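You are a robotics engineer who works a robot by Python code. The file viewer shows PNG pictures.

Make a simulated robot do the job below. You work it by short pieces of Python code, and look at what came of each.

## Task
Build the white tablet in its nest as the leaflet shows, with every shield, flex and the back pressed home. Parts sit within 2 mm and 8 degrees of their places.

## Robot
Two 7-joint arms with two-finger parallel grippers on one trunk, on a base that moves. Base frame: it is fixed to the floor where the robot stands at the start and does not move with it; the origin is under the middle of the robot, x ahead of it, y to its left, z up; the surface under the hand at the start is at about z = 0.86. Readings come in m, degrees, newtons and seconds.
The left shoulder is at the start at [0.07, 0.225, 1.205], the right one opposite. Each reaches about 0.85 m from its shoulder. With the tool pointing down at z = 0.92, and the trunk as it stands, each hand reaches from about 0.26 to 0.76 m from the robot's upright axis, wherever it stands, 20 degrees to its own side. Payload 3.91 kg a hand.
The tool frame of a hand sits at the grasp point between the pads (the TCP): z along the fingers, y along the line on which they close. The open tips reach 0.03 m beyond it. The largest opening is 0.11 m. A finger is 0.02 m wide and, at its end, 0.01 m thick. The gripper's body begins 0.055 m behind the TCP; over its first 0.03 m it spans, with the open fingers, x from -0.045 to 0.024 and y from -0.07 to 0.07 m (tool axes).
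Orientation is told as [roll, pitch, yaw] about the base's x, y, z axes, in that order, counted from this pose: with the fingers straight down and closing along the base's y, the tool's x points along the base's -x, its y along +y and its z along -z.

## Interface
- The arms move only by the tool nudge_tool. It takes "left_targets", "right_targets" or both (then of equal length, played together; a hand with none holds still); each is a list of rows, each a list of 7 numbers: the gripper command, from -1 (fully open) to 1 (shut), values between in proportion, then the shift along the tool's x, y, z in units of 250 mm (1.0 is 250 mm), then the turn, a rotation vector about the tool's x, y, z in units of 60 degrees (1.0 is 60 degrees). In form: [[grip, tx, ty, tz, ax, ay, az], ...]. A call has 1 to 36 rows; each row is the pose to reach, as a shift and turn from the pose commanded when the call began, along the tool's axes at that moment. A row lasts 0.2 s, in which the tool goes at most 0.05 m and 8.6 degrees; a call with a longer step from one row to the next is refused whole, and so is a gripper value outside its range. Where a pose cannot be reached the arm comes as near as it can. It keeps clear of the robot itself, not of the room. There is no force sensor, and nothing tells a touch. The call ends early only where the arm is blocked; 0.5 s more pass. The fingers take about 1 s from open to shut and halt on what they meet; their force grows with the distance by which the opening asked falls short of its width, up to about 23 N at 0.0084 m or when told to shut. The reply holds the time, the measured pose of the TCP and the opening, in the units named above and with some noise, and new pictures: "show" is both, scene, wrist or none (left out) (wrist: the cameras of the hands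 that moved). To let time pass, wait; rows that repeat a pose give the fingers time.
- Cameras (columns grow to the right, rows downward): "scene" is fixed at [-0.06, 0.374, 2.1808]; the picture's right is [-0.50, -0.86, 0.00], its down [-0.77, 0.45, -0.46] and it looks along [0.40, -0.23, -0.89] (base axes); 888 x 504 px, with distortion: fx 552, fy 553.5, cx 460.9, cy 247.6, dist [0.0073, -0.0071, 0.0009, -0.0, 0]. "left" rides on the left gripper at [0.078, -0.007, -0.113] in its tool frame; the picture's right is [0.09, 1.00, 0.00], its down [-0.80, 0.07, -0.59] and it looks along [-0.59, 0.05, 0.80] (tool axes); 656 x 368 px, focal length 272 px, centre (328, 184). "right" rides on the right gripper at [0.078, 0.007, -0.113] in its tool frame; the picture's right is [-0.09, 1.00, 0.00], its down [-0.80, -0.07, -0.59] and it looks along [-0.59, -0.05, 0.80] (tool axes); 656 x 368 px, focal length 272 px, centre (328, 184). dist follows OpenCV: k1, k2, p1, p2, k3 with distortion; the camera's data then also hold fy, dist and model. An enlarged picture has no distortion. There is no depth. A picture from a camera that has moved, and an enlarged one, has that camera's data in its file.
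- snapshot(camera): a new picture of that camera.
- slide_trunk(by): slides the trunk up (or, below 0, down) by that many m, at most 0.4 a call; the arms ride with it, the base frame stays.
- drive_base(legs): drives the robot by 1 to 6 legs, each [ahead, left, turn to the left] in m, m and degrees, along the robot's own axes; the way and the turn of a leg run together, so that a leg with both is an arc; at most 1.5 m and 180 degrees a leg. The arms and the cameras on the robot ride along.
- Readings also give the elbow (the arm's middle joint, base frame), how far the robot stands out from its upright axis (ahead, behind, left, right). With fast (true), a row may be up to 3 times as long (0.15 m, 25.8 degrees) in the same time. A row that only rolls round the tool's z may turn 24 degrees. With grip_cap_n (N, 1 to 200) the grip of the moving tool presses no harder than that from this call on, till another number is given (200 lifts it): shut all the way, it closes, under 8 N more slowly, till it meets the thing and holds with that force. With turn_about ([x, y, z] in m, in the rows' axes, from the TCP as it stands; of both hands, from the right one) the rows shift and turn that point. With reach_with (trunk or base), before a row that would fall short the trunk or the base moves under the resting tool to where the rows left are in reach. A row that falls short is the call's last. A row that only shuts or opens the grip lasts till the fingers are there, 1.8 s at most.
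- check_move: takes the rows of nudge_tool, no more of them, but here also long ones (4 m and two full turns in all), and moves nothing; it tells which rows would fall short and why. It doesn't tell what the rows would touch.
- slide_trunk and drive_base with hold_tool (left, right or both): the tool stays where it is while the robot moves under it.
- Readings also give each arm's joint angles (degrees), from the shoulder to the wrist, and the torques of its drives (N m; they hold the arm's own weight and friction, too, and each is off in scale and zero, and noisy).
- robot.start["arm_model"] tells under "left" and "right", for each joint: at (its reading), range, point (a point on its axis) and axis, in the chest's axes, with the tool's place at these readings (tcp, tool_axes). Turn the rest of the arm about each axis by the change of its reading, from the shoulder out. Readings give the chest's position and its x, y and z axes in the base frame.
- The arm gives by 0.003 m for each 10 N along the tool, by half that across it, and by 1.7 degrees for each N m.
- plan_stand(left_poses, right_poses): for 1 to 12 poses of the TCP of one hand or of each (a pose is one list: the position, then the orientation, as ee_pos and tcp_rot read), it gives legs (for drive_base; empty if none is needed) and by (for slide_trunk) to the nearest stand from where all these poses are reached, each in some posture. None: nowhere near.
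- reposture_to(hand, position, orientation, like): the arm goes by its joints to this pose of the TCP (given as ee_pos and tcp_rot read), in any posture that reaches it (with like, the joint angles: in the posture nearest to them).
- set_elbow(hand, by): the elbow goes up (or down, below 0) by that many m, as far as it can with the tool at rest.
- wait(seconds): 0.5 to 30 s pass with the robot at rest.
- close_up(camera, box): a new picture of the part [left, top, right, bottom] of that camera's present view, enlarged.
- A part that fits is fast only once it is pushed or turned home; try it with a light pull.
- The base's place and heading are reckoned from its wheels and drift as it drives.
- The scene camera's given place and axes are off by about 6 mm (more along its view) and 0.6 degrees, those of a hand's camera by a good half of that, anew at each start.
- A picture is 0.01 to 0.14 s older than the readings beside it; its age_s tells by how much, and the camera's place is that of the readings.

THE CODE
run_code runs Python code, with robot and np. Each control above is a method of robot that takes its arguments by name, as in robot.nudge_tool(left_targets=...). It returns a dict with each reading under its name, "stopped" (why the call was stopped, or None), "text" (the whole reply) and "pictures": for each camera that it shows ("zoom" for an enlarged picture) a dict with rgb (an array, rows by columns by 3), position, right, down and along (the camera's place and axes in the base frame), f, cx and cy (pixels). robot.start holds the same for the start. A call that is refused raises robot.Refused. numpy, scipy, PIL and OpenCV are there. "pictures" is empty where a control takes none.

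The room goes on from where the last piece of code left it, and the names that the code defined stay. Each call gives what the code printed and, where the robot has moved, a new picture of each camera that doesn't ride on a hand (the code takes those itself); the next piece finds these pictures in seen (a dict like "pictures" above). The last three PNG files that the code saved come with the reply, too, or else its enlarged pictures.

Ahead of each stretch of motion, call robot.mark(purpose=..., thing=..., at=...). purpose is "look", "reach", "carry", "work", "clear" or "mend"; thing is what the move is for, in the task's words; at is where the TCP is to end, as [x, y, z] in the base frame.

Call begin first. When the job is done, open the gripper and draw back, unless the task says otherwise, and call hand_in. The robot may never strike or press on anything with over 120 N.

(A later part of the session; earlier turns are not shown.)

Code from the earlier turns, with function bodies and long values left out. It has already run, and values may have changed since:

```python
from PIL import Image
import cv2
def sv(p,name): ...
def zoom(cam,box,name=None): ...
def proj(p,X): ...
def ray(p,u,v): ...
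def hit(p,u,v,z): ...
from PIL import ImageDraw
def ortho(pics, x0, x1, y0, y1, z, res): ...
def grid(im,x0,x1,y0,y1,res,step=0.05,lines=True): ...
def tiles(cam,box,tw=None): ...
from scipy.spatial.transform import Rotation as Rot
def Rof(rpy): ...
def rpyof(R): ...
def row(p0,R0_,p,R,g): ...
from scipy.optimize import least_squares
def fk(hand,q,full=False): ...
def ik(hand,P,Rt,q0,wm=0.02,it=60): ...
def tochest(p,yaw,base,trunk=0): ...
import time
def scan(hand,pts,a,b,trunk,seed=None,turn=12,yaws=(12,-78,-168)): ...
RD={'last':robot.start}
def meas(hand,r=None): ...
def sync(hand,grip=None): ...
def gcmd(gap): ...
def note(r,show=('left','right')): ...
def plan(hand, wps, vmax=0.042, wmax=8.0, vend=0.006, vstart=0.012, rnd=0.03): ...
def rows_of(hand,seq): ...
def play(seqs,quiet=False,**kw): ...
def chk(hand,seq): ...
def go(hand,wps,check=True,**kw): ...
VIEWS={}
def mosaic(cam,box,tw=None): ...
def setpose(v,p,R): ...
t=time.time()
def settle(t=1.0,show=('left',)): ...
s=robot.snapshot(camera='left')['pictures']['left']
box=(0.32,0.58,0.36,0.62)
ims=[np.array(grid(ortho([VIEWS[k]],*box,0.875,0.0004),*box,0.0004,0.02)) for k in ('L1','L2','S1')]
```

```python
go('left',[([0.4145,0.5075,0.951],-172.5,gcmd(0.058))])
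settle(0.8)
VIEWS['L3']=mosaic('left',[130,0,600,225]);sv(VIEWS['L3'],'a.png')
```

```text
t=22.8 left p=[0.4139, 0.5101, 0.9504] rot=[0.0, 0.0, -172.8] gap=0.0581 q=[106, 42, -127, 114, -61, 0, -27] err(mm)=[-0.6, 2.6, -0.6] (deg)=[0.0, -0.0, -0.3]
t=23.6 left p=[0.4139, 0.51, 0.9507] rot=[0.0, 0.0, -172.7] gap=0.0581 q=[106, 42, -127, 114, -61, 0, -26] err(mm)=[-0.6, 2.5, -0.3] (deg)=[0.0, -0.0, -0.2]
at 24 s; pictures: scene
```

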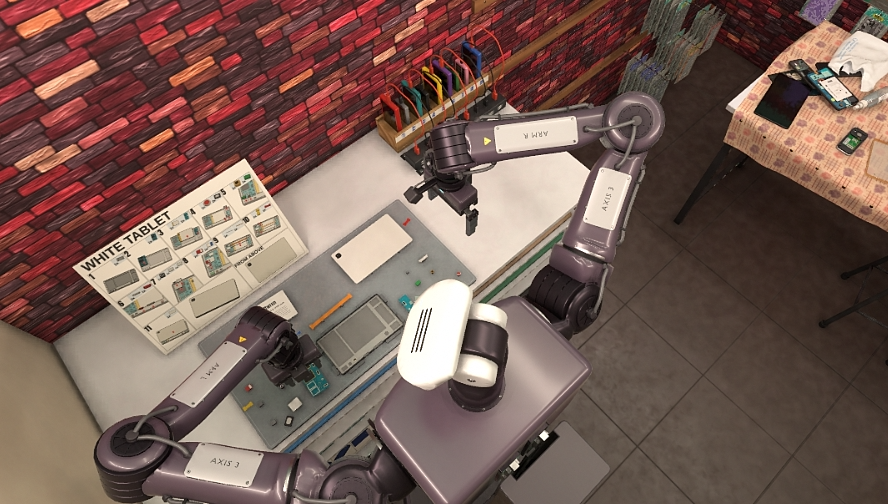

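View /workdir/runs/start0/a.png

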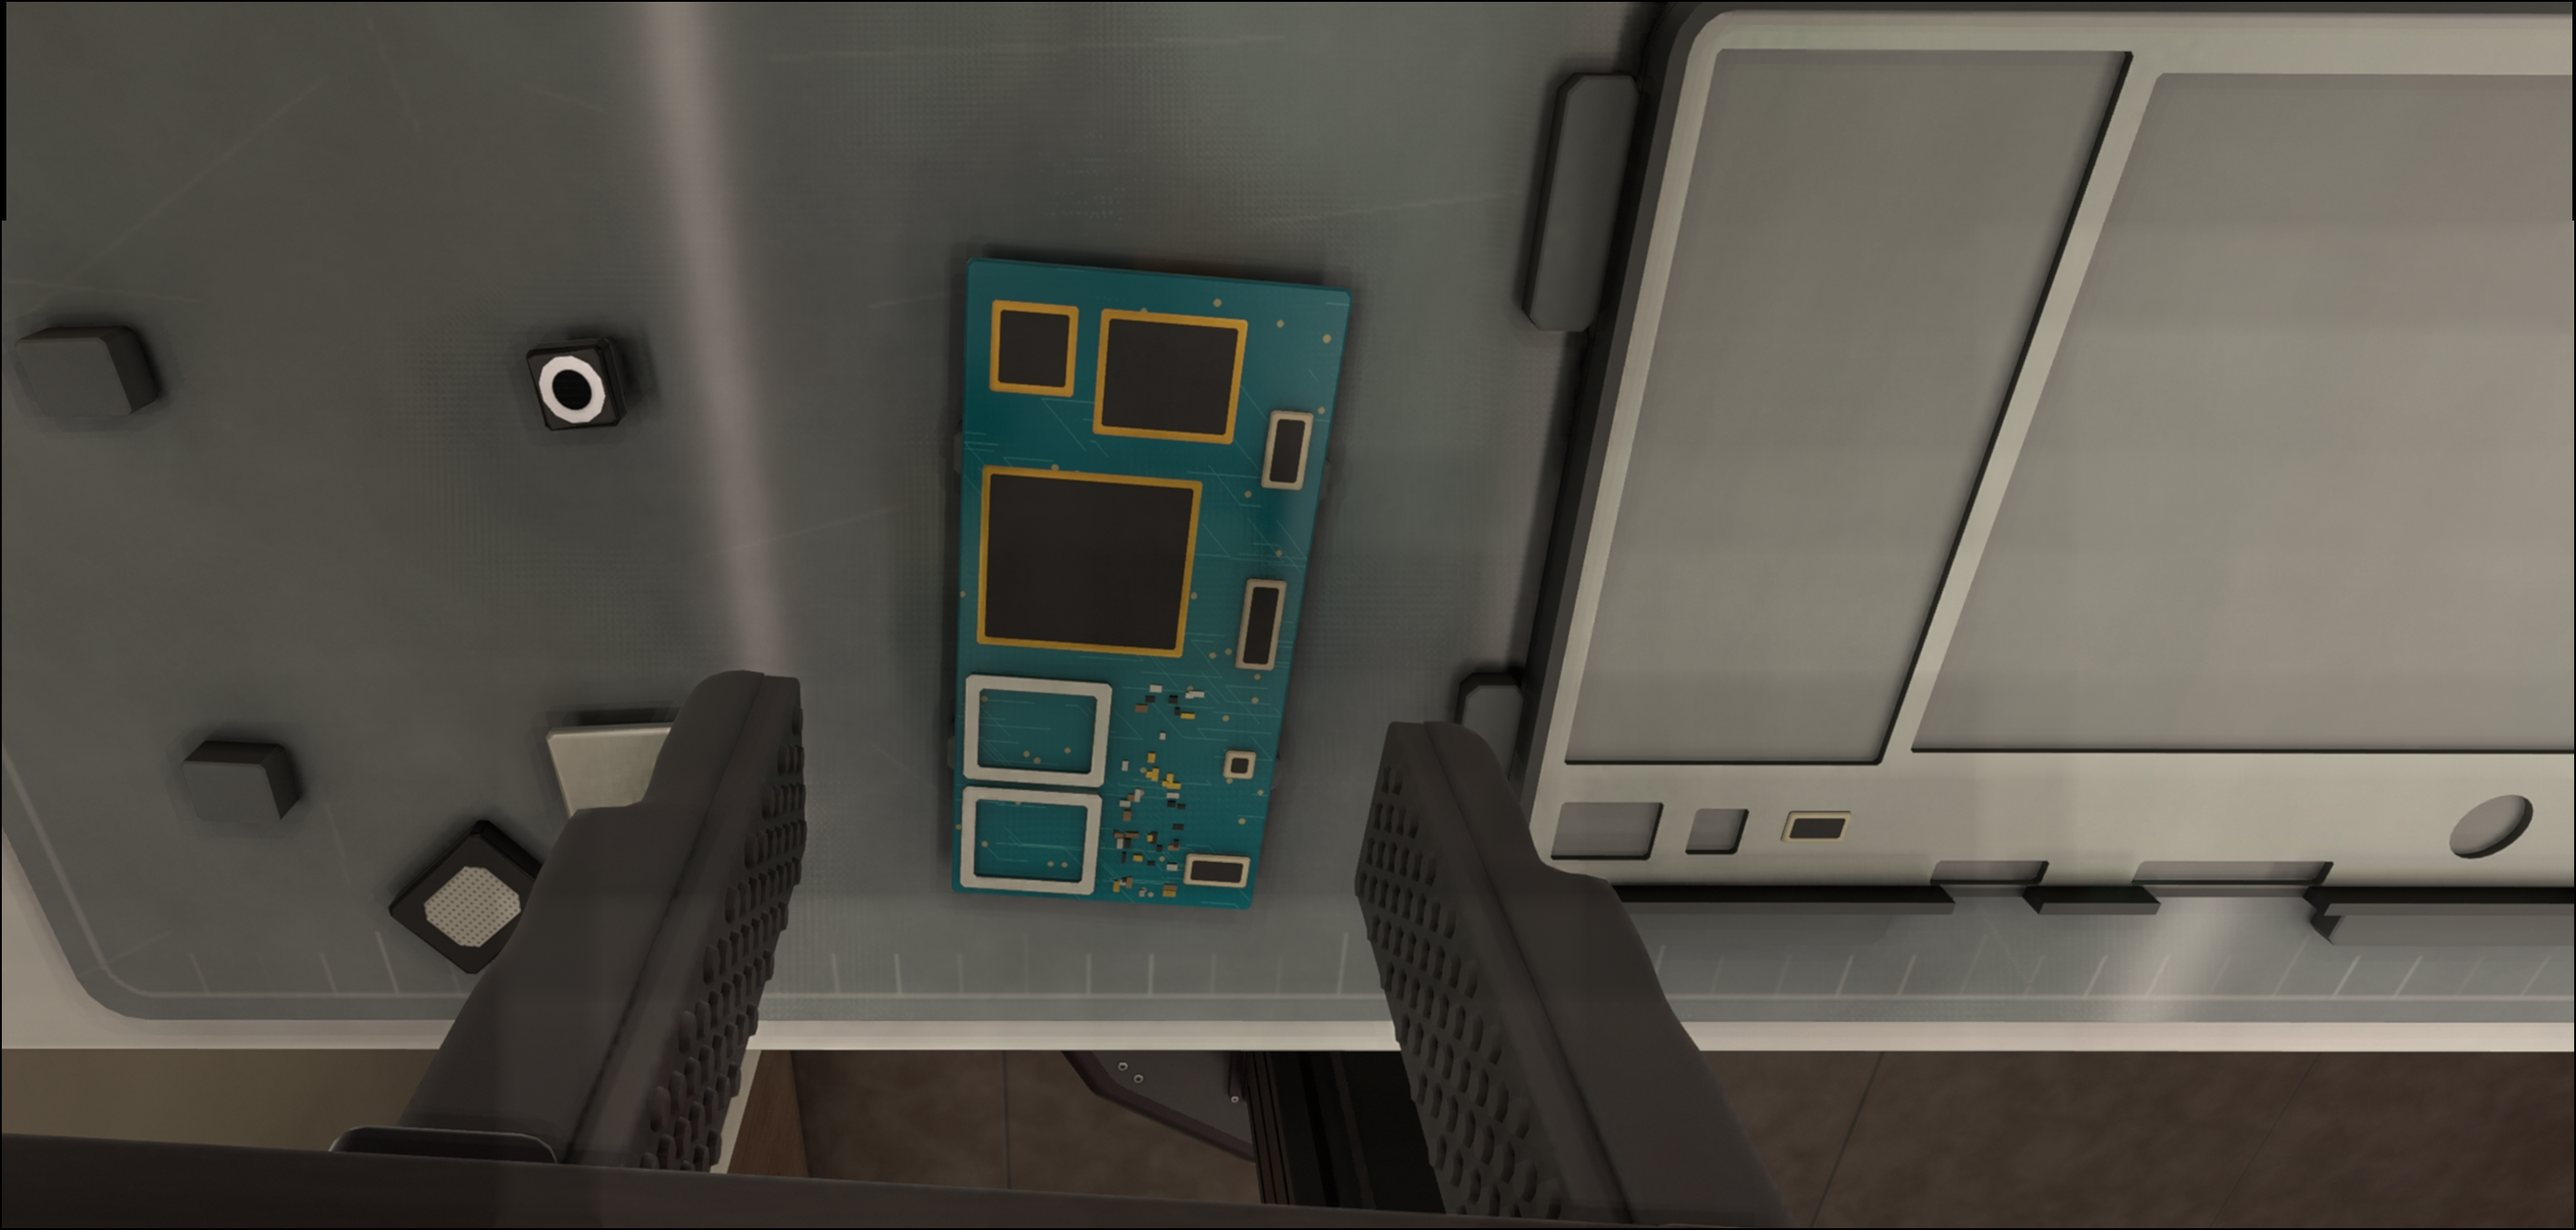

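```python
def gray(im): 
    g=im.astype(np.float32);return cv2.GaussianBlur(np.log(g.mean(2)+12),(0,0),0.9)
def match(ref,others,box,z,res=0.00015,half=16,search=0.003,thr=0.88,maxn=400,q=0.02):
    x0,x1,y0,y1=box
    def o(k):
        im=ortho([VIEWS[k]],*box,z,res);return gray(im),cv2.erode((im.max(2)>0).astype(np.uint8),np.ones((2*half+5,)*2,np.uint8))
    A,mA=o(ref);c=cv2.goodFeaturesToTrack(A,maxn,q,10,mask=mA,blockSize=9)
    if c is None: return []
    c=c[:,0].astype(int);S=int(search/res)
    W=lambda u,v:np.array([x1-v*res,y1-u*res,z])
    tr=[{ref:proj(VIEWS[ref],W(u,v))[0]} for u,v in c]
    for k in others:
        B,mB=o(k);Bp=cv2.copyMakeBorder(B,S+half,S+half,S+half,S+half,cv2.BORDER_CONSTANT,value=2.5)
        for t,(u,v) in zip(tr,c):
            if min(u,v)<half or u>=A.shape[1]-half or v>=A.shape[0]-half or not mB[v,u]: continue
            T=A[v-half:v+half+1,u-half:u+half+1];Rg=Bp[v:v+2*(S+half)+1,u:u+2*(S+half)+1]
            r=cv2.matchTemplate(Rg,T,cv2.TM_CCOEFF_NORMED);_,mx,_,(a,b)=cv2.minMaxLoc(r)
            if mx<thr or min(a,b)==0 or max(a,b)==2*S: continue
            hx=r[b,a-1]-2*mx+r[b,a+1];hy=r[b-1,a]-2*mx+r[b+1,a];hxy=(r[b+1,a+1]+r[b-1,a-1]-r[b+1,a-1]-r[b-1,a+1])/4
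            Hh=np.array([[hx,hxy],[hxy,hy]]);ev=np.linalg.eigvalsh(-Hh)
            if ev[0]<0.12*ev[1]: continue
            d=-np.linalg.solve(Hh,[(r[b,a+1]-r[b,a-1])/2,(r[b+1,a]-r[b-1,a])/2])
            if np.abs(d).max()>1: continue
            t[k]=proj(VIEWS[k],W(u+a-S+d[0],v+b-S+d[1]))[0]
    return [t for t in tr if len(t)>1]
def triang(t):
    A=np.zeros((3,3));b=np.zeros(3)
    for k,uv in t.items():
        d=ray(VIEWS[k],*uv);M=np.eye(3)-np.outer(d,d);w=1/np.linalg.norm(VIEWS[k]['position']-[0.45,0.4,0.87])**2*VIEWS[k]['f']**2/1e6;A+=w*M;b+=w*M@VIEWS[k]['position']
    X=np.linalg.solve(A,b);return X,max(np.linalg.norm(proj(VIEWS[k],X)[0]-uv) for k,uv in t.items())
TR=match('L3',['L1','L2'],(0.32,0.52,0.30,0.66),0.875,search=0.004)
print(len(TR),sum(len(t)==3 for t in TR))
res=np.array([np.r_[triang(t)[0],triang(t)[1],len(t)] for t in TR]);print(np.median(res,0))
box=(0.32,0.52,0.30,0.66)
I=Image.fromarray(ortho([VIEWS['L3']],*box,0.875,0.00025));d=ImageDraw.Draw(I)
for t,r_ in zip(TR,res):
    X=hit(VIEWS['L3'],*t['L3'],0.875);u=(box[3]-X[1])/0.00025;v=(box[1]-X[0])/0.00025;d.ellipse([u-2,v-2,u+2,v+2],fill=(255,0,0) if len(t)==3 else (255,255,0));d.text((u+3,v),'%.0f'%((r_[2]-0.86)*1000),fill=(255,255,255))
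I.save('a.png')
```

```text
132 18
[0.40173674 0.49569579 0.86023249 3.62234714 2.        ]
at 24 s; pictures: a.png
```

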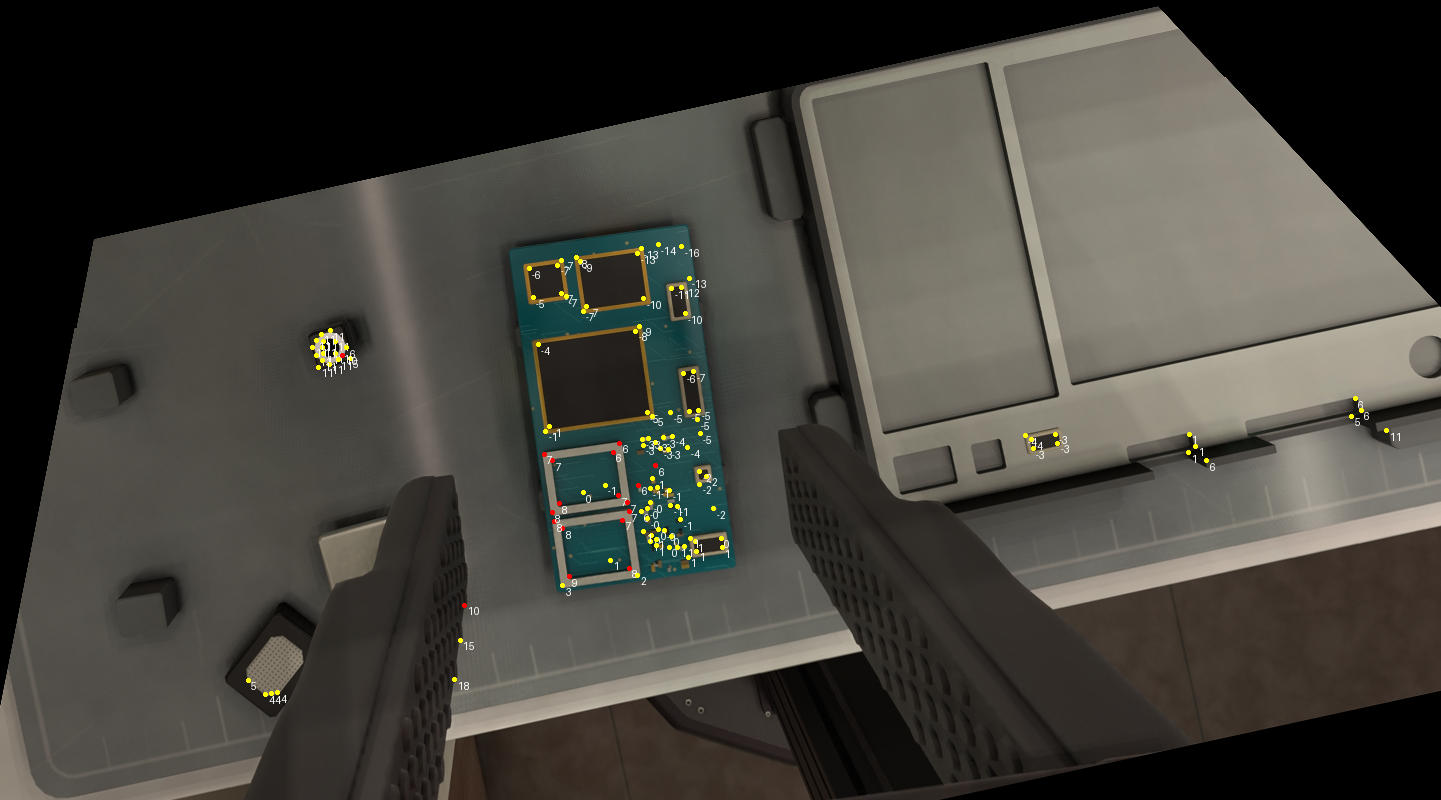

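```python
from scipy.sparse import lil_matrix
DELTA={'left':np.zeros(6),'right':np.zeros(6),'scene':np.zeros(6)}
def apply(v,dl,e=np.zeros(6)):
    R=v['Rg']@Rot.from_rotvec(dl[3:]).as_matrix();p=v['pg']+v['Rg']@dl[:3]
    if v['cam']!='scene':
        Re=Rot.from_rotvec(e[3:]).as_matrix();c=v['tp'];p=c+Re@(p-c)+e[:3];R=Re@R
    return p,R
def BA(TR,sp=0.0004,sr=0.08,px=1.0,verbose=True,fixed=(),extra=None):
    keys=sorted({k for t in TR for k in t});cams=sorted({VIEWS[k]['cam'] for k in keys});nc=len(cams);nv=len(keys)
    obs=[(i,keys.index(k),uv[0],uv[1]) for i,t in enumerate(TR) for k,uv in t.items()];obs=np.array(obs);ii=obs[:,0].astype(int);jj=obs[:,1].astype(int)
    F=np.array([[VIEWS[k]['f'],VIEWS[k]['cx'],VIEWS[k]['cy']] for k in keys])
    th=np.r_[np.concatenate([DELTA[c] for c in cams]),np.concatenate([VIEWS[k].get('e',np.zeros(6)) for k in keys])]
    sig=np.r_[np.concatenate([np.r_[[0.008]*3,[np.radians(0.8)]*3] if c=='scene' else np.r_[[0.003]*3,[np.radians(0.35)]*3] for c in cams]),np.tile(np.r_[[sp]*3,[np.radians(sr)]*3],nv)]
    mu=np.zeros_like(th)
    for c in fixed:
        if c in cams: i=cams.index(c);mu[6*i:6*i+6]=DELTA[c];sig[6*i:6*i+6]=1e-6
    X=np.array([triang(t)[0] for t in TR])
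    def poses(th): 
        o=[apply(VIEWS[k],th[6*cams.index(VIEWS[k]['cam']):][:6],th[6*nc+6*j:][:6]) for j,k in enumerate(keys)];return np.array([a for a,b in o]),np.array([b for a,b in o])
    def resid(th,X):
        p,R=poses(th);c=np.einsum('ni,nij->nj',X[ii]-p[jj],R[jj]);return (c[:,:2]/c[:,2:]*F[jj,:1]+F[jj,1:]-obs[:,2:])/px
    for it in range(25):
        r=resid(th,X);n=np.linalg.norm(r,axis=1);sc_=max(1.2,20*0.6**it);w=1/(1+(n/sc_)**2)
        Jt=np.stack([(resid(th+np.eye(len(th))[k]*1e-6,X)-r)/1e-6 for k in range(len(th))],-1)
        Jx=np.stack([(resid(th,X+np.eye(3)[k]*1e-6)-r)/1e-6 for k in range(3)],-1)
        U=np.einsum('n,nai,naj->ij',w,Jt,Jt)+np.diag(1/sig**2);g=np.einsum('n,nai,na->i',w,Jt,r)+(th-mu)/sig**2
        V=np.tile(np.eye(3)*1e2,(len(X),1,1));np.add.at(V,ii,np.einsum('n,nai,naj->nij',w,Jx,Jx))
        Wm=np.zeros((len(X),len(th),3));np.add.at(Wm,ii,np.einsum('n,nai,naj->nij',w,Jt,Jx))
        gx=np.zeros((len(X),3));np.add.at(gx,ii,np.einsum('n,nai,na->ni',w,Jx,r))
        Vi=np.linalg.inv(V);WV=Wm@Vi;S=U-np.einsum('nij,nkj->ik',WV,Wm);gs=g-np.einsum('nij,nj->i',WV,gx)
        if extra is not None:
            r2=extra(th,cams);J2=np.stack([(extra(th+np.eye(len(th))[k]*1e-6,cams)-r2)/1e-6 for k in range(len(th))],-1);S=S+J2.T@J2;gs=gs+J2.T@r2
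        dt=-np.linalg.solve(S,gs);X=X-np.einsum('nij,nj->ni',Vi,gx+np.einsum('nij,i->nj',Wm,dt));th=th+dt
    n=np.linalg.norm(resid(th,X),axis=1);sd=np.sqrt(np.diag(np.linalg.inv(S)));U_=np.r_[[1000]*3,[57.3]*3]
    for i,c in enumerate(cams):
        DELTA[c]=th[6*i:6*i+6]
        if verbose: print(c,(DELTA[c]*U_).round(2),'+-',(sd[6*i:6*i+6]*U_).round(2))
    for j,k in enumerate(keys):
        VIEWS[k]['e']=th[6*nc+6*j:][:6]
        if verbose: print(' ',k,(VIEWS[k]['e']*U_).round(2),'n',(jj==j).sum(),'med px',np.median(n[jj==j]).round(2))
    for v in VIEWS.values(): setpose(v,*apply(v,DELTA[v['cam']],v.get('e',np.zeros(6))))
    err=np.zeros(len(X));np.maximum.at(err,ii,n)
    return X,err
def showpts(k,X,err,box,z=0.87,res=0.00025,name='a.png'):
    I=Image.fromarray(ortho([VIEWS[k]],*box,z,res));d=ImageDraw.Draw(I)
    for x,e in zip(X,err):
        if e>1.5: continue
        Y=hit(VIEWS[k],*proj(VIEWS[k],x)[0],z);u=(box[3]-Y[1])/res;v=(box[1]-Y[0])/res;d.ellipse([u-2,v-2,u+2,v+2],fill=(255,0,0));d.text((u+3,v),'%.1f'%((x[2]-0.86)*1000),fill=(255,255,0))
    I.save(name)
TR=match('L3',['L1','L2'],(0.32,0.52,0.30,0.66),0.870,search=0.006,thr=0.85,q=0.005)+match('L1',['L2'],(0.32,0.66,0.25,0.66),0.870,res=0.0002,search=0.006,thr=0.85,q=0.005)
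X,err=BA(TR);print(len(TR),(err<1.5).sum())
showpts('L1',X,err,(0.32,0.60,0.30,0.64),res=0.00022)
```

```text
left [ 0.68  4.2   3.01  0.   -0.09  0.3 ] +- [0.71 1.66 2.19 0.1  0.21 0.27]
  L1 [-0.25 -0.3   0.09 -0.02  0.04 -0.07] n 220 med px 0.15
  L2 [ 0.73  0.23 -0.14 -0.01 -0.05 -0.02] n 284 med px 0.1
  L3 [-0.47  0.07  0.05 -0.    0.    0.07] n 183 med px 0.07
303 291
at 24 s; pictures: a.png
```

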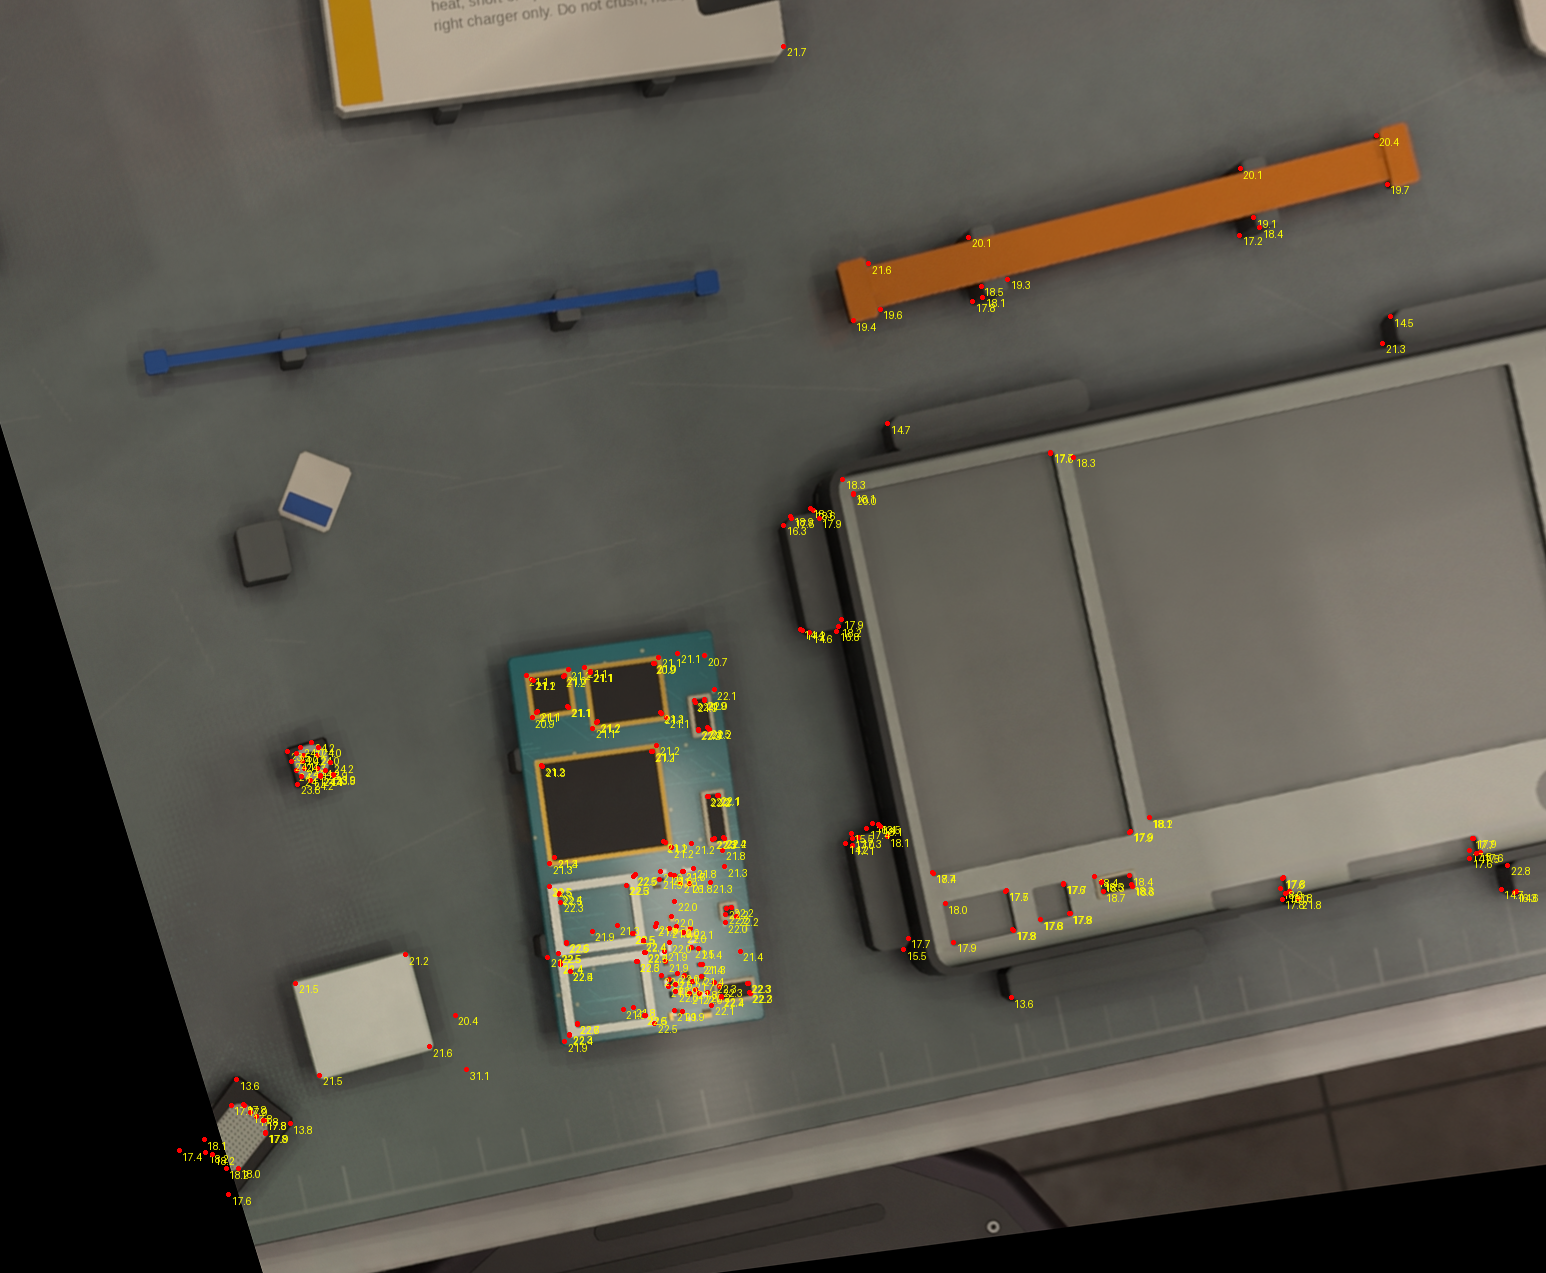

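```python
MOUNT={}
for h,ks in (('left',['L1','L2','L3']),('right',['R1'])):
    ps=[VIEWS[k]['tR'].T@(VIEWS[k]['pg']-VIEWS[k]['tp']) for k in ks];Rs_=Rot.from_matrix([VIEWS[k]['tR'].T@VIEWS[k]['Rg'] for k in ks])
    MOUNT[h]=(np.mean(ps,0),Rs_.mean().as_matrix());print(np.round(ps,5),MOUNT[h][1].round(4))
def toolview(v,dl=None):
    dl=DELTA[v['cam']] if dl is None else dl
    p,R=MOUNT[v['cam']];w=dict(v);setpose(w,p+R@dl[:3],R@Rot.from_rotvec(dl[3:]).as_matrix());return w
def crop(v,uv,hw=120,hh=150,s=3,gain=1.0,marks=()):
    u,w=int(uv[0]),int(uv[1]);I=Image.fromarray((v['rgb']*float(gain)).clip(0,255).astype(np.uint8)).crop((u-hw,w-hh,u+hw,w+hh)).resize((2*hw*s,2*hh*s),Image.BICUBIC);d=ImageDraw.Draw(I,'RGBA')
    for a in range((u-hw)//20*20+20,u+hw,20): d.line([((a-u+hw)*s,0),((a-u+hw)*s,8)],fill=(255,255,0));d.text(((a-u+hw)*s+2,8),str(a),fill=(255,255,0))
    for a in range((w-hh)//20*20+20,w+hh,20): d.line([(0,(a-w+hh)*s),(8,(a-w+hh)*s)],fill=(255,255,0));d.text((10,(a-w+hh)*s-5),str(a),fill=(255,255,0))
    for m in marks: x,y=(m[0]-u+hw)*s,(m[1]-w+hh)*s;d.line([(x-5,y),(x+5,y)],fill=(255,0,0));d.line([(x,y-5),(x,y+5)],fill=(255,0,0))
    return np.array(I)
for sgn,nm in ((-1,'a'),(1,'b')):
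    ims=[]
    for k in ('L1f','L2','L3'):
        w=toolview(VIEWS[k],np.zeros(6));g=w['gap']/2*sgn
        mk=proj(w,[[0.01,g,0.03],[-0.01,g,0.03]]);ims.append(crop(w,proj(w,[0,g+sgn*0.003,0.03])[0],100,160,3,2.0,mk))
    Image.fromarray(np.hstack(ims)).save(nm+'.png')
```

```text
[[ 0.07863 -0.00693 -0.11344]
 [ 0.07903 -0.008   -0.11437]
 [ 0.07997 -0.00649 -0.1143 ]] [[ 0.0881 -0.8011 -0.592 ]
 [ 0.9961  0.0702  0.0533]
 [-0.0011 -0.5944  0.8041]]
[[ 0.07908  0.00752 -0.1121 ]] [[-8.730e-02 -8.014e-01 -5.918e-01]
 [ 9.962e-01 -7.030e-02 -5.180e-02]
 [-1.000e-04 -5.940e-01  8.045e-01]]
at 24 s; pictures: a.png, b.png
```

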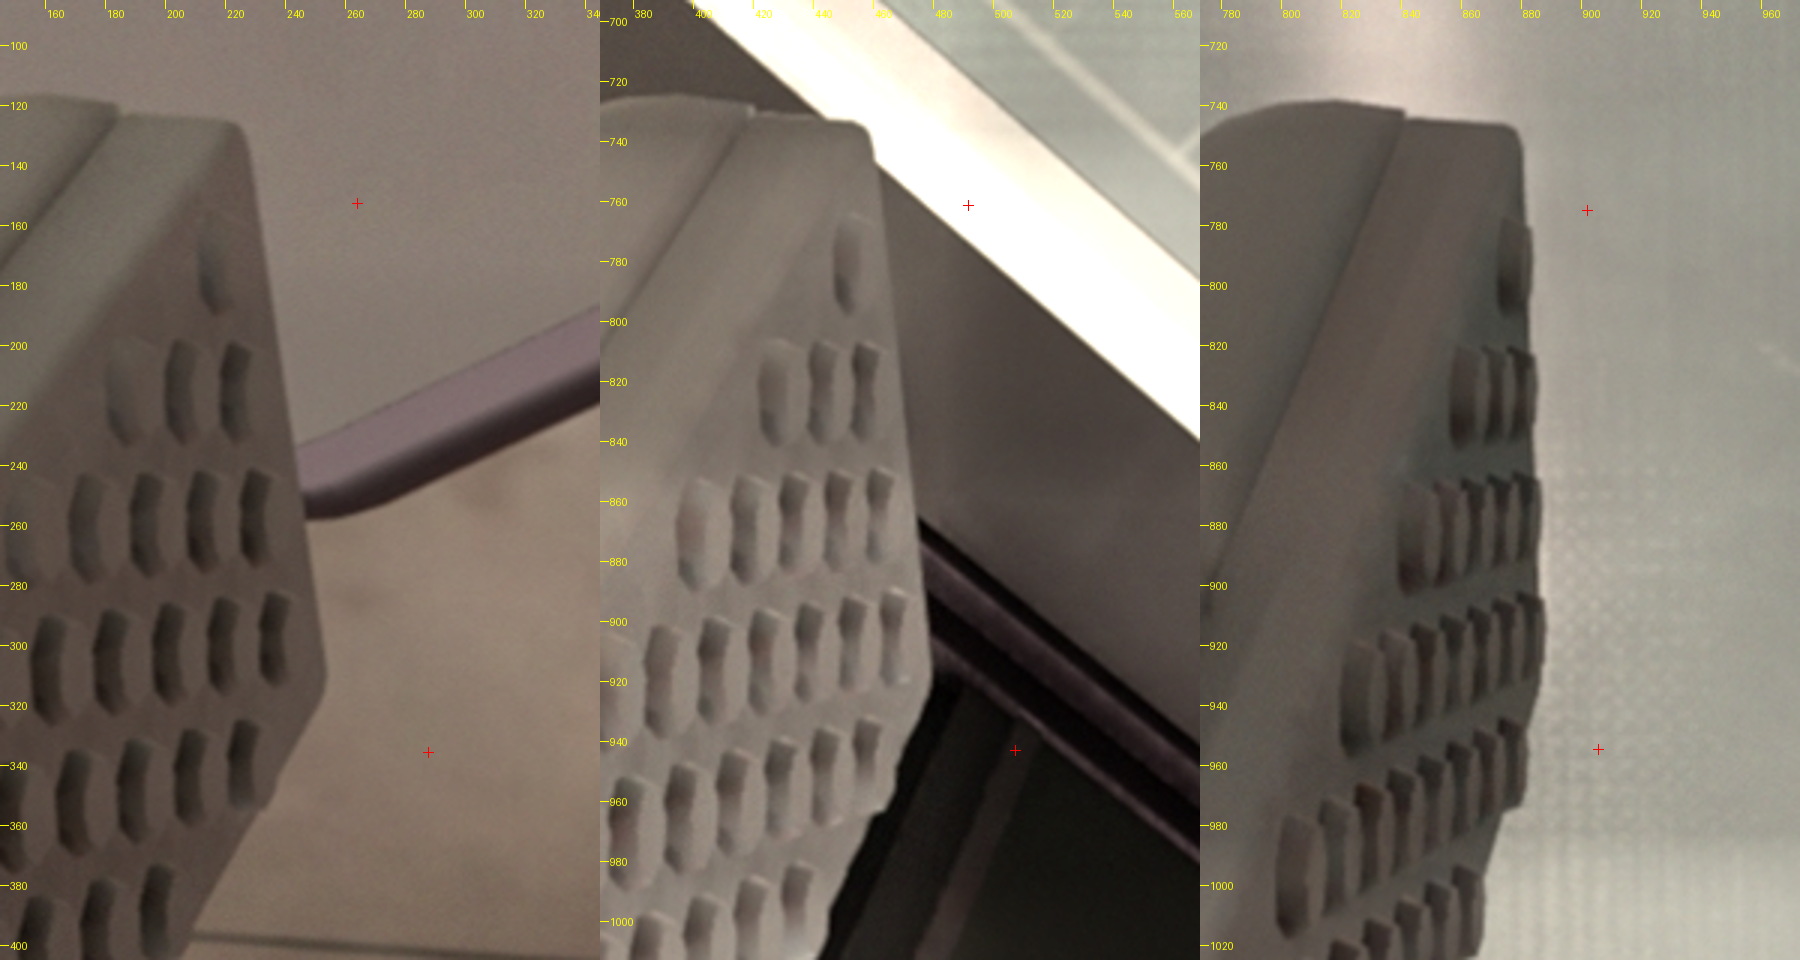

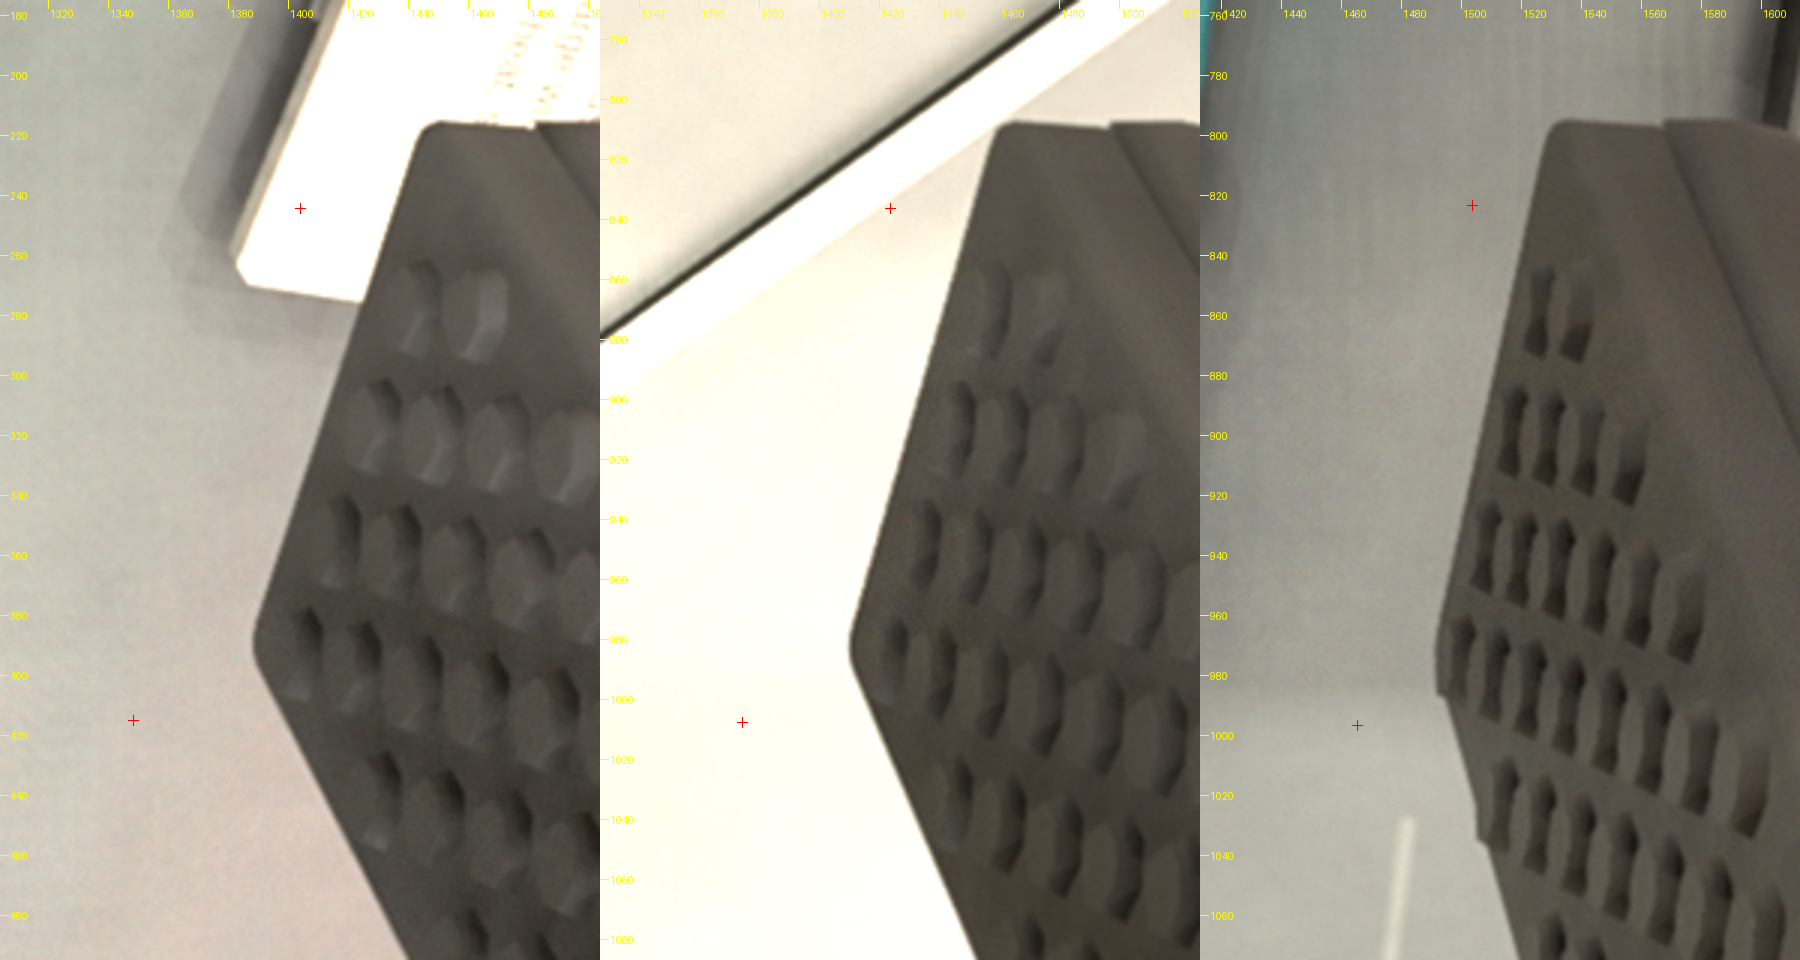

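```python
MOUNT['left']=(np.array([0.0785,-0.007,-0.1135]),MOUNT['left'][1])
MOUNT['right']=(np.array([0.0785,0.007,-0.1135]),MOUNT['right'][1])
FO={'left':[('L1f',-1,1,226,124.5),('L1f',-1,-1,254.5,313),('L2',-1,1,459,733.5),('L2',-1,-1,481,916),('L3',-1,1,880,747),
 ('L1f',1,1,1445,215),('L1f',1,-1,1387,391),('L2',1,1,1458.5,807),('L2',1,-1,1409,984),('L3',1,1,1530,794.5),('L3',1,-1,1491,974)]}
def fres(h,dl,w,d):
    o=[]
    for k,sy,sx,u,v in FO[h]:
        V=toolview(VIEWS[k],dl);o+=list(proj(V,[sx*w,sy*(V['gap']/2+d),0.03])[0]-[u,v])
    return np.array(o)
s=least_squares(lambda x:np.r_[fres('left',x[:6],x[6],x[7]),x[3:6]/np.radians(0.3)],np.r_[np.zeros(6),0.01,0],x_scale=1e-3)
print((s.x*np.r_[[1000]*3,[57.3]*3,1000,1000]).round(2),s.fun.round(1))
FW,FD=s.x[6:]
def extra(th,cams):
    o=[]
    for h in FO:
        if h in cams: i=cams.index(h);o+=list(fres(h,th[6*i:6*i+6],FW,FD)/1.5)
    return np.array(o)
X,err=BA(TR,sp=0.0006,extra=extra);print(fres('left',DELTA['left'],FW,FD).round(1))
showpts('L1',X,err,(0.32,0.60,0.30,0.64),res=0.00022)
for k in ('L1','L2','L3'):
    v=VIEWS[k];print(k,(v['tR'].T@(v['pg']-v['tp'])*1000).round(2))
```

```text
[ 0.43  1.1   7.58 -0.   -0.32  0.31  9.62  0.7 ] [ 0.5 -0.1  0.  -1.2  1.  -0.6 -1.2  3.1 -0.4 -0.8  0.4  0.6  0.3 -0.4
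  0.5  0.6 -0.8 -0.3 -0.2  0.4 -0.2 -1.3 -0.  -1.1  1. ]
left [-0.11  1.25  7.6   0.05 -0.14  0.35] +- [0.33 0.25 0.14 0.09 0.11 0.05]
  L1 [-0.06  0.14  0.    0.02 -0.   -0.06] n 220 med px 0.15
  L2 [ 0.91  0.22 -0.18 -0.01 -0.03 -0.02] n 284 med px 0.1
  L3 [-0.85 -0.36  0.18  0.01  0.02  0.08] n 183 med px 0.08
[ 0.5 -0.2 -0.3 -1.   1.2 -0.7 -1.4  3.3 -0.  -0.8  0.1  0.6 -0.1 -0.6
  0.5  0.6 -1.  -0.4  0.1  0.4 -0.2 -1.4]
L1 [  78.63   -6.93 -113.44]
L2 [  79.03   -8.   -114.37]
L3 [  79.97   -6.49 -114.3 ]
at 24 s; pictures: a.png
```

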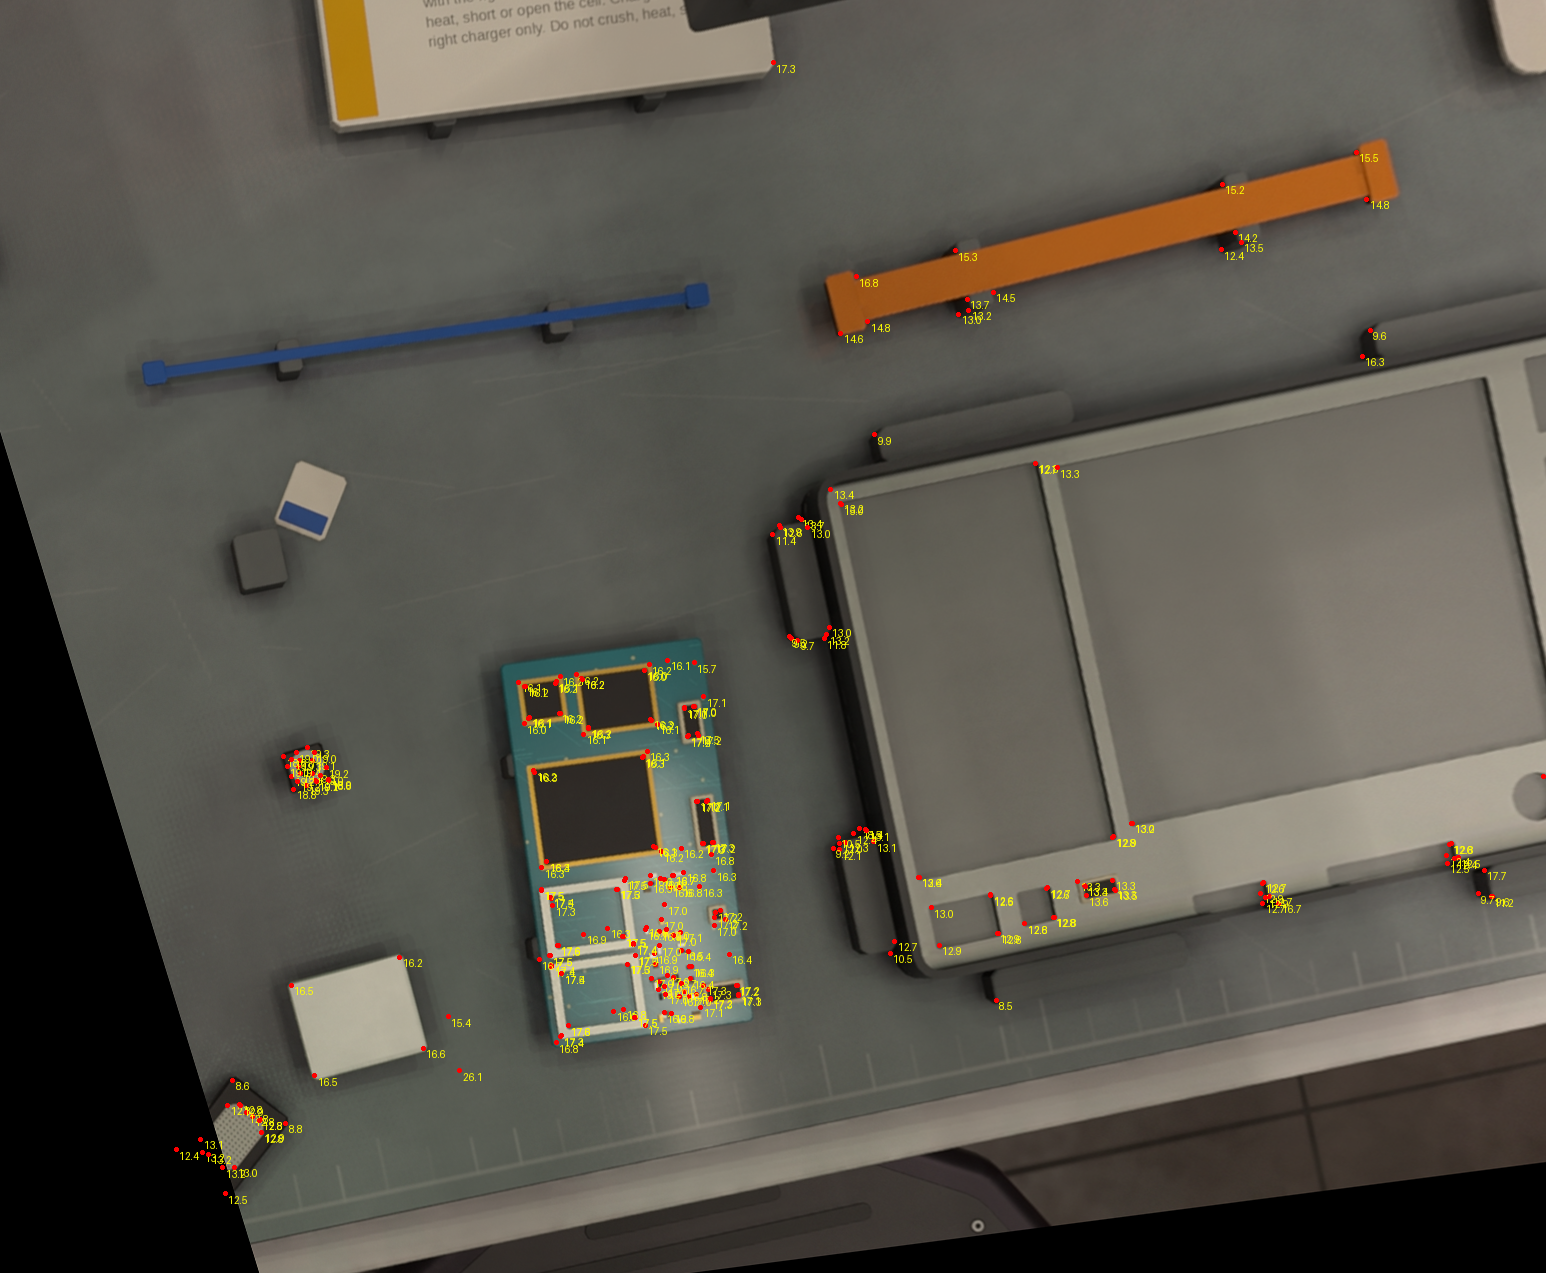

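```python
def tcp_of(v):
    w=toolview(v);R=v['R']@w['R'].T;return v['position']-R@w['position'],R
for k,c in (('L1',[0.4111,0.5503,1.1395]),('L2',[0.435,0.50,1.03]),('L3',[0.4145,0.5075,0.951])):
    p,R=tcp_of(VIEWS[k]);print(k,'vis-cmd',((p-c)*1000).round(2),'read-cmd',((VIEWS[k]['tp']-c)*1000).round(2),rpyof(R).round(2))
# bench coordinates in mm: u right, v far, h up from z=0.86
TO=np.array([0.456,0.361]);TY=12.0
def W(u,v,h):
    a=np.radians(TY);u,v,h=np.broadcast_arrays(np.asarray(u,float)/1000,np.asarray(v,float)/1000,np.asarray(h,float)/1000)
    return np.stack([TO[0]+v*np.cos(a)+u*np.sin(a),TO[1]+v*np.sin(a)-u*np.cos(a),0.86+h],-1)
def B(X):
    a=np.radians(TY);X=np.asarray(X,float);dx=X[...,0]-TO[0];dy=X[...,1]-TO[1]
    return np.stack([dx*np.sin(a)-dy*np.cos(a),dx*np.cos(a)+dy*np.sin(a),X[...,2]-0.86],-1)*1000
def samp(v,P):
    uv=proj(v,P.reshape(-1,3)).reshape(P.shape[:-1]+(2,)).astype(np.float32)-0.5
    return cv2.remap(v['rgb'],uv[...,0],uv[...,1],cv2.INTER_CUBIC)
def V_(k): return VIEWS[k] if isinstance(k,str) else k
def top(k,u0,u1,v0,v1,h,res=0.1,gain=1.3,step=5,rects=(),pts=(),gamma=1.0):
    U,Vv=np.meshgrid(np.arange(u0,u1,res)+res/2,np.arange(v1,v0,-res)-res/2)
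    im=samp(V_(k),W(U,Vv,h)).astype(np.float32);I=Image.fromarray((255*((im*gain/255)**gamma)).clip(0,255).astype(np.uint8));d=ImageDraw.Draw(I,'RGBA')
    px=lambda u,v:((u-u0)/res-0.5,(v1-v)/res-0.5)
    for a in np.arange(np.ceil(u0/step)*step,u1,step):
        x=px(a,0)[0];d.line([(x,0),(x,8)],fill=(255,255,0));d.line([(x,I.height-8),(x,I.height)],fill=(255,255,0));d.text((x+2,8),'%g'%a,fill=(255,255,0))
        for b in np.arange(np.ceil(v0/step)*step,v1,step): y=px(0,b)[1];d.ellipse([x-1,y-1,x+1,y+1],fill=(255,255,0,150))
    for b in np.arange(np.ceil(v0/step)*step,v1,step):
        y=px(0,b)[1];d.line([(0,y),(8,y)],fill=(255,255,0));d.text((10,y-5),'%g'%b,fill=(255,255,0))
    def via(u,v,hh):
        q=B(hit(V_(k),*proj(V_(k),W(u,v,hh))[0],0.86+h/1000));return px(q[0],q[1])
    for r in rects:
        c=corners(r);c=[via(a,b,r.get('h',h)) for a,b in c];d.line(c+c[:1],fill=r.get('col',(255,0,0,200)),width=1)
    for p in pts:
        x,y=via(*p);d.line([(x-5,y),(x+5,y)],fill=(255,0,255));d.line([(x,y-5),(x,y+5)],fill=(255,0,255))
    return np.array(I)
def rot2(a): a=np.radians(a);return np.array([[np.cos(a),-np.sin(a)],[np.sin(a),np.cos(a)]])
def corners(r): return np.array([r['u'],r['v']])+np.array([[-1,-1],[1,-1],[1,1],[-1,1]])*[r['w']/2,r['l']/2]@rot2(r['a']).T
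def out(name,*ims,vert=False):
    if vert: w=max(i.shape[1] for i in ims);im=np.vstack([np.pad(i,((0,4),(0,w-i.shape[1]),(0,0))) for i in ims])
    else: hh=max(i.shape[0] for i in ims);im=np.hstack([np.pad(i,((0,hh-i.shape[0]),(0,4),(0,0))) for i in ims])
    Image.fromarray(im).save(name+'.png')
out('a',top('L1',-110,110,-70,70,12.9,0.14,step=10))
out('b',top('L3',-110,30,-70,70,12.9,0.12,step=10))
```

```text
L1 vis-cmd [ 0.07  0.39 -0.12] read-cmd [0. 0. 0.] [ 0.000e+00 -4.000e-02 -7.756e+01]
L2 vis-cmd [-0.99 -0.01 -0.31] read-cmd [-1.2 -1.2 -1.1] [-1.7000e-01 -6.0000e-02 -1.2511e+02]
L3 vis-cmd [0.13 1.83 0.64] read-cmd [-0.6  2.5 -0.3] [ 0.0000e+00  1.0000e-02 -1.7263e+02]
at 24 s; pictures: a.png, b.png
```

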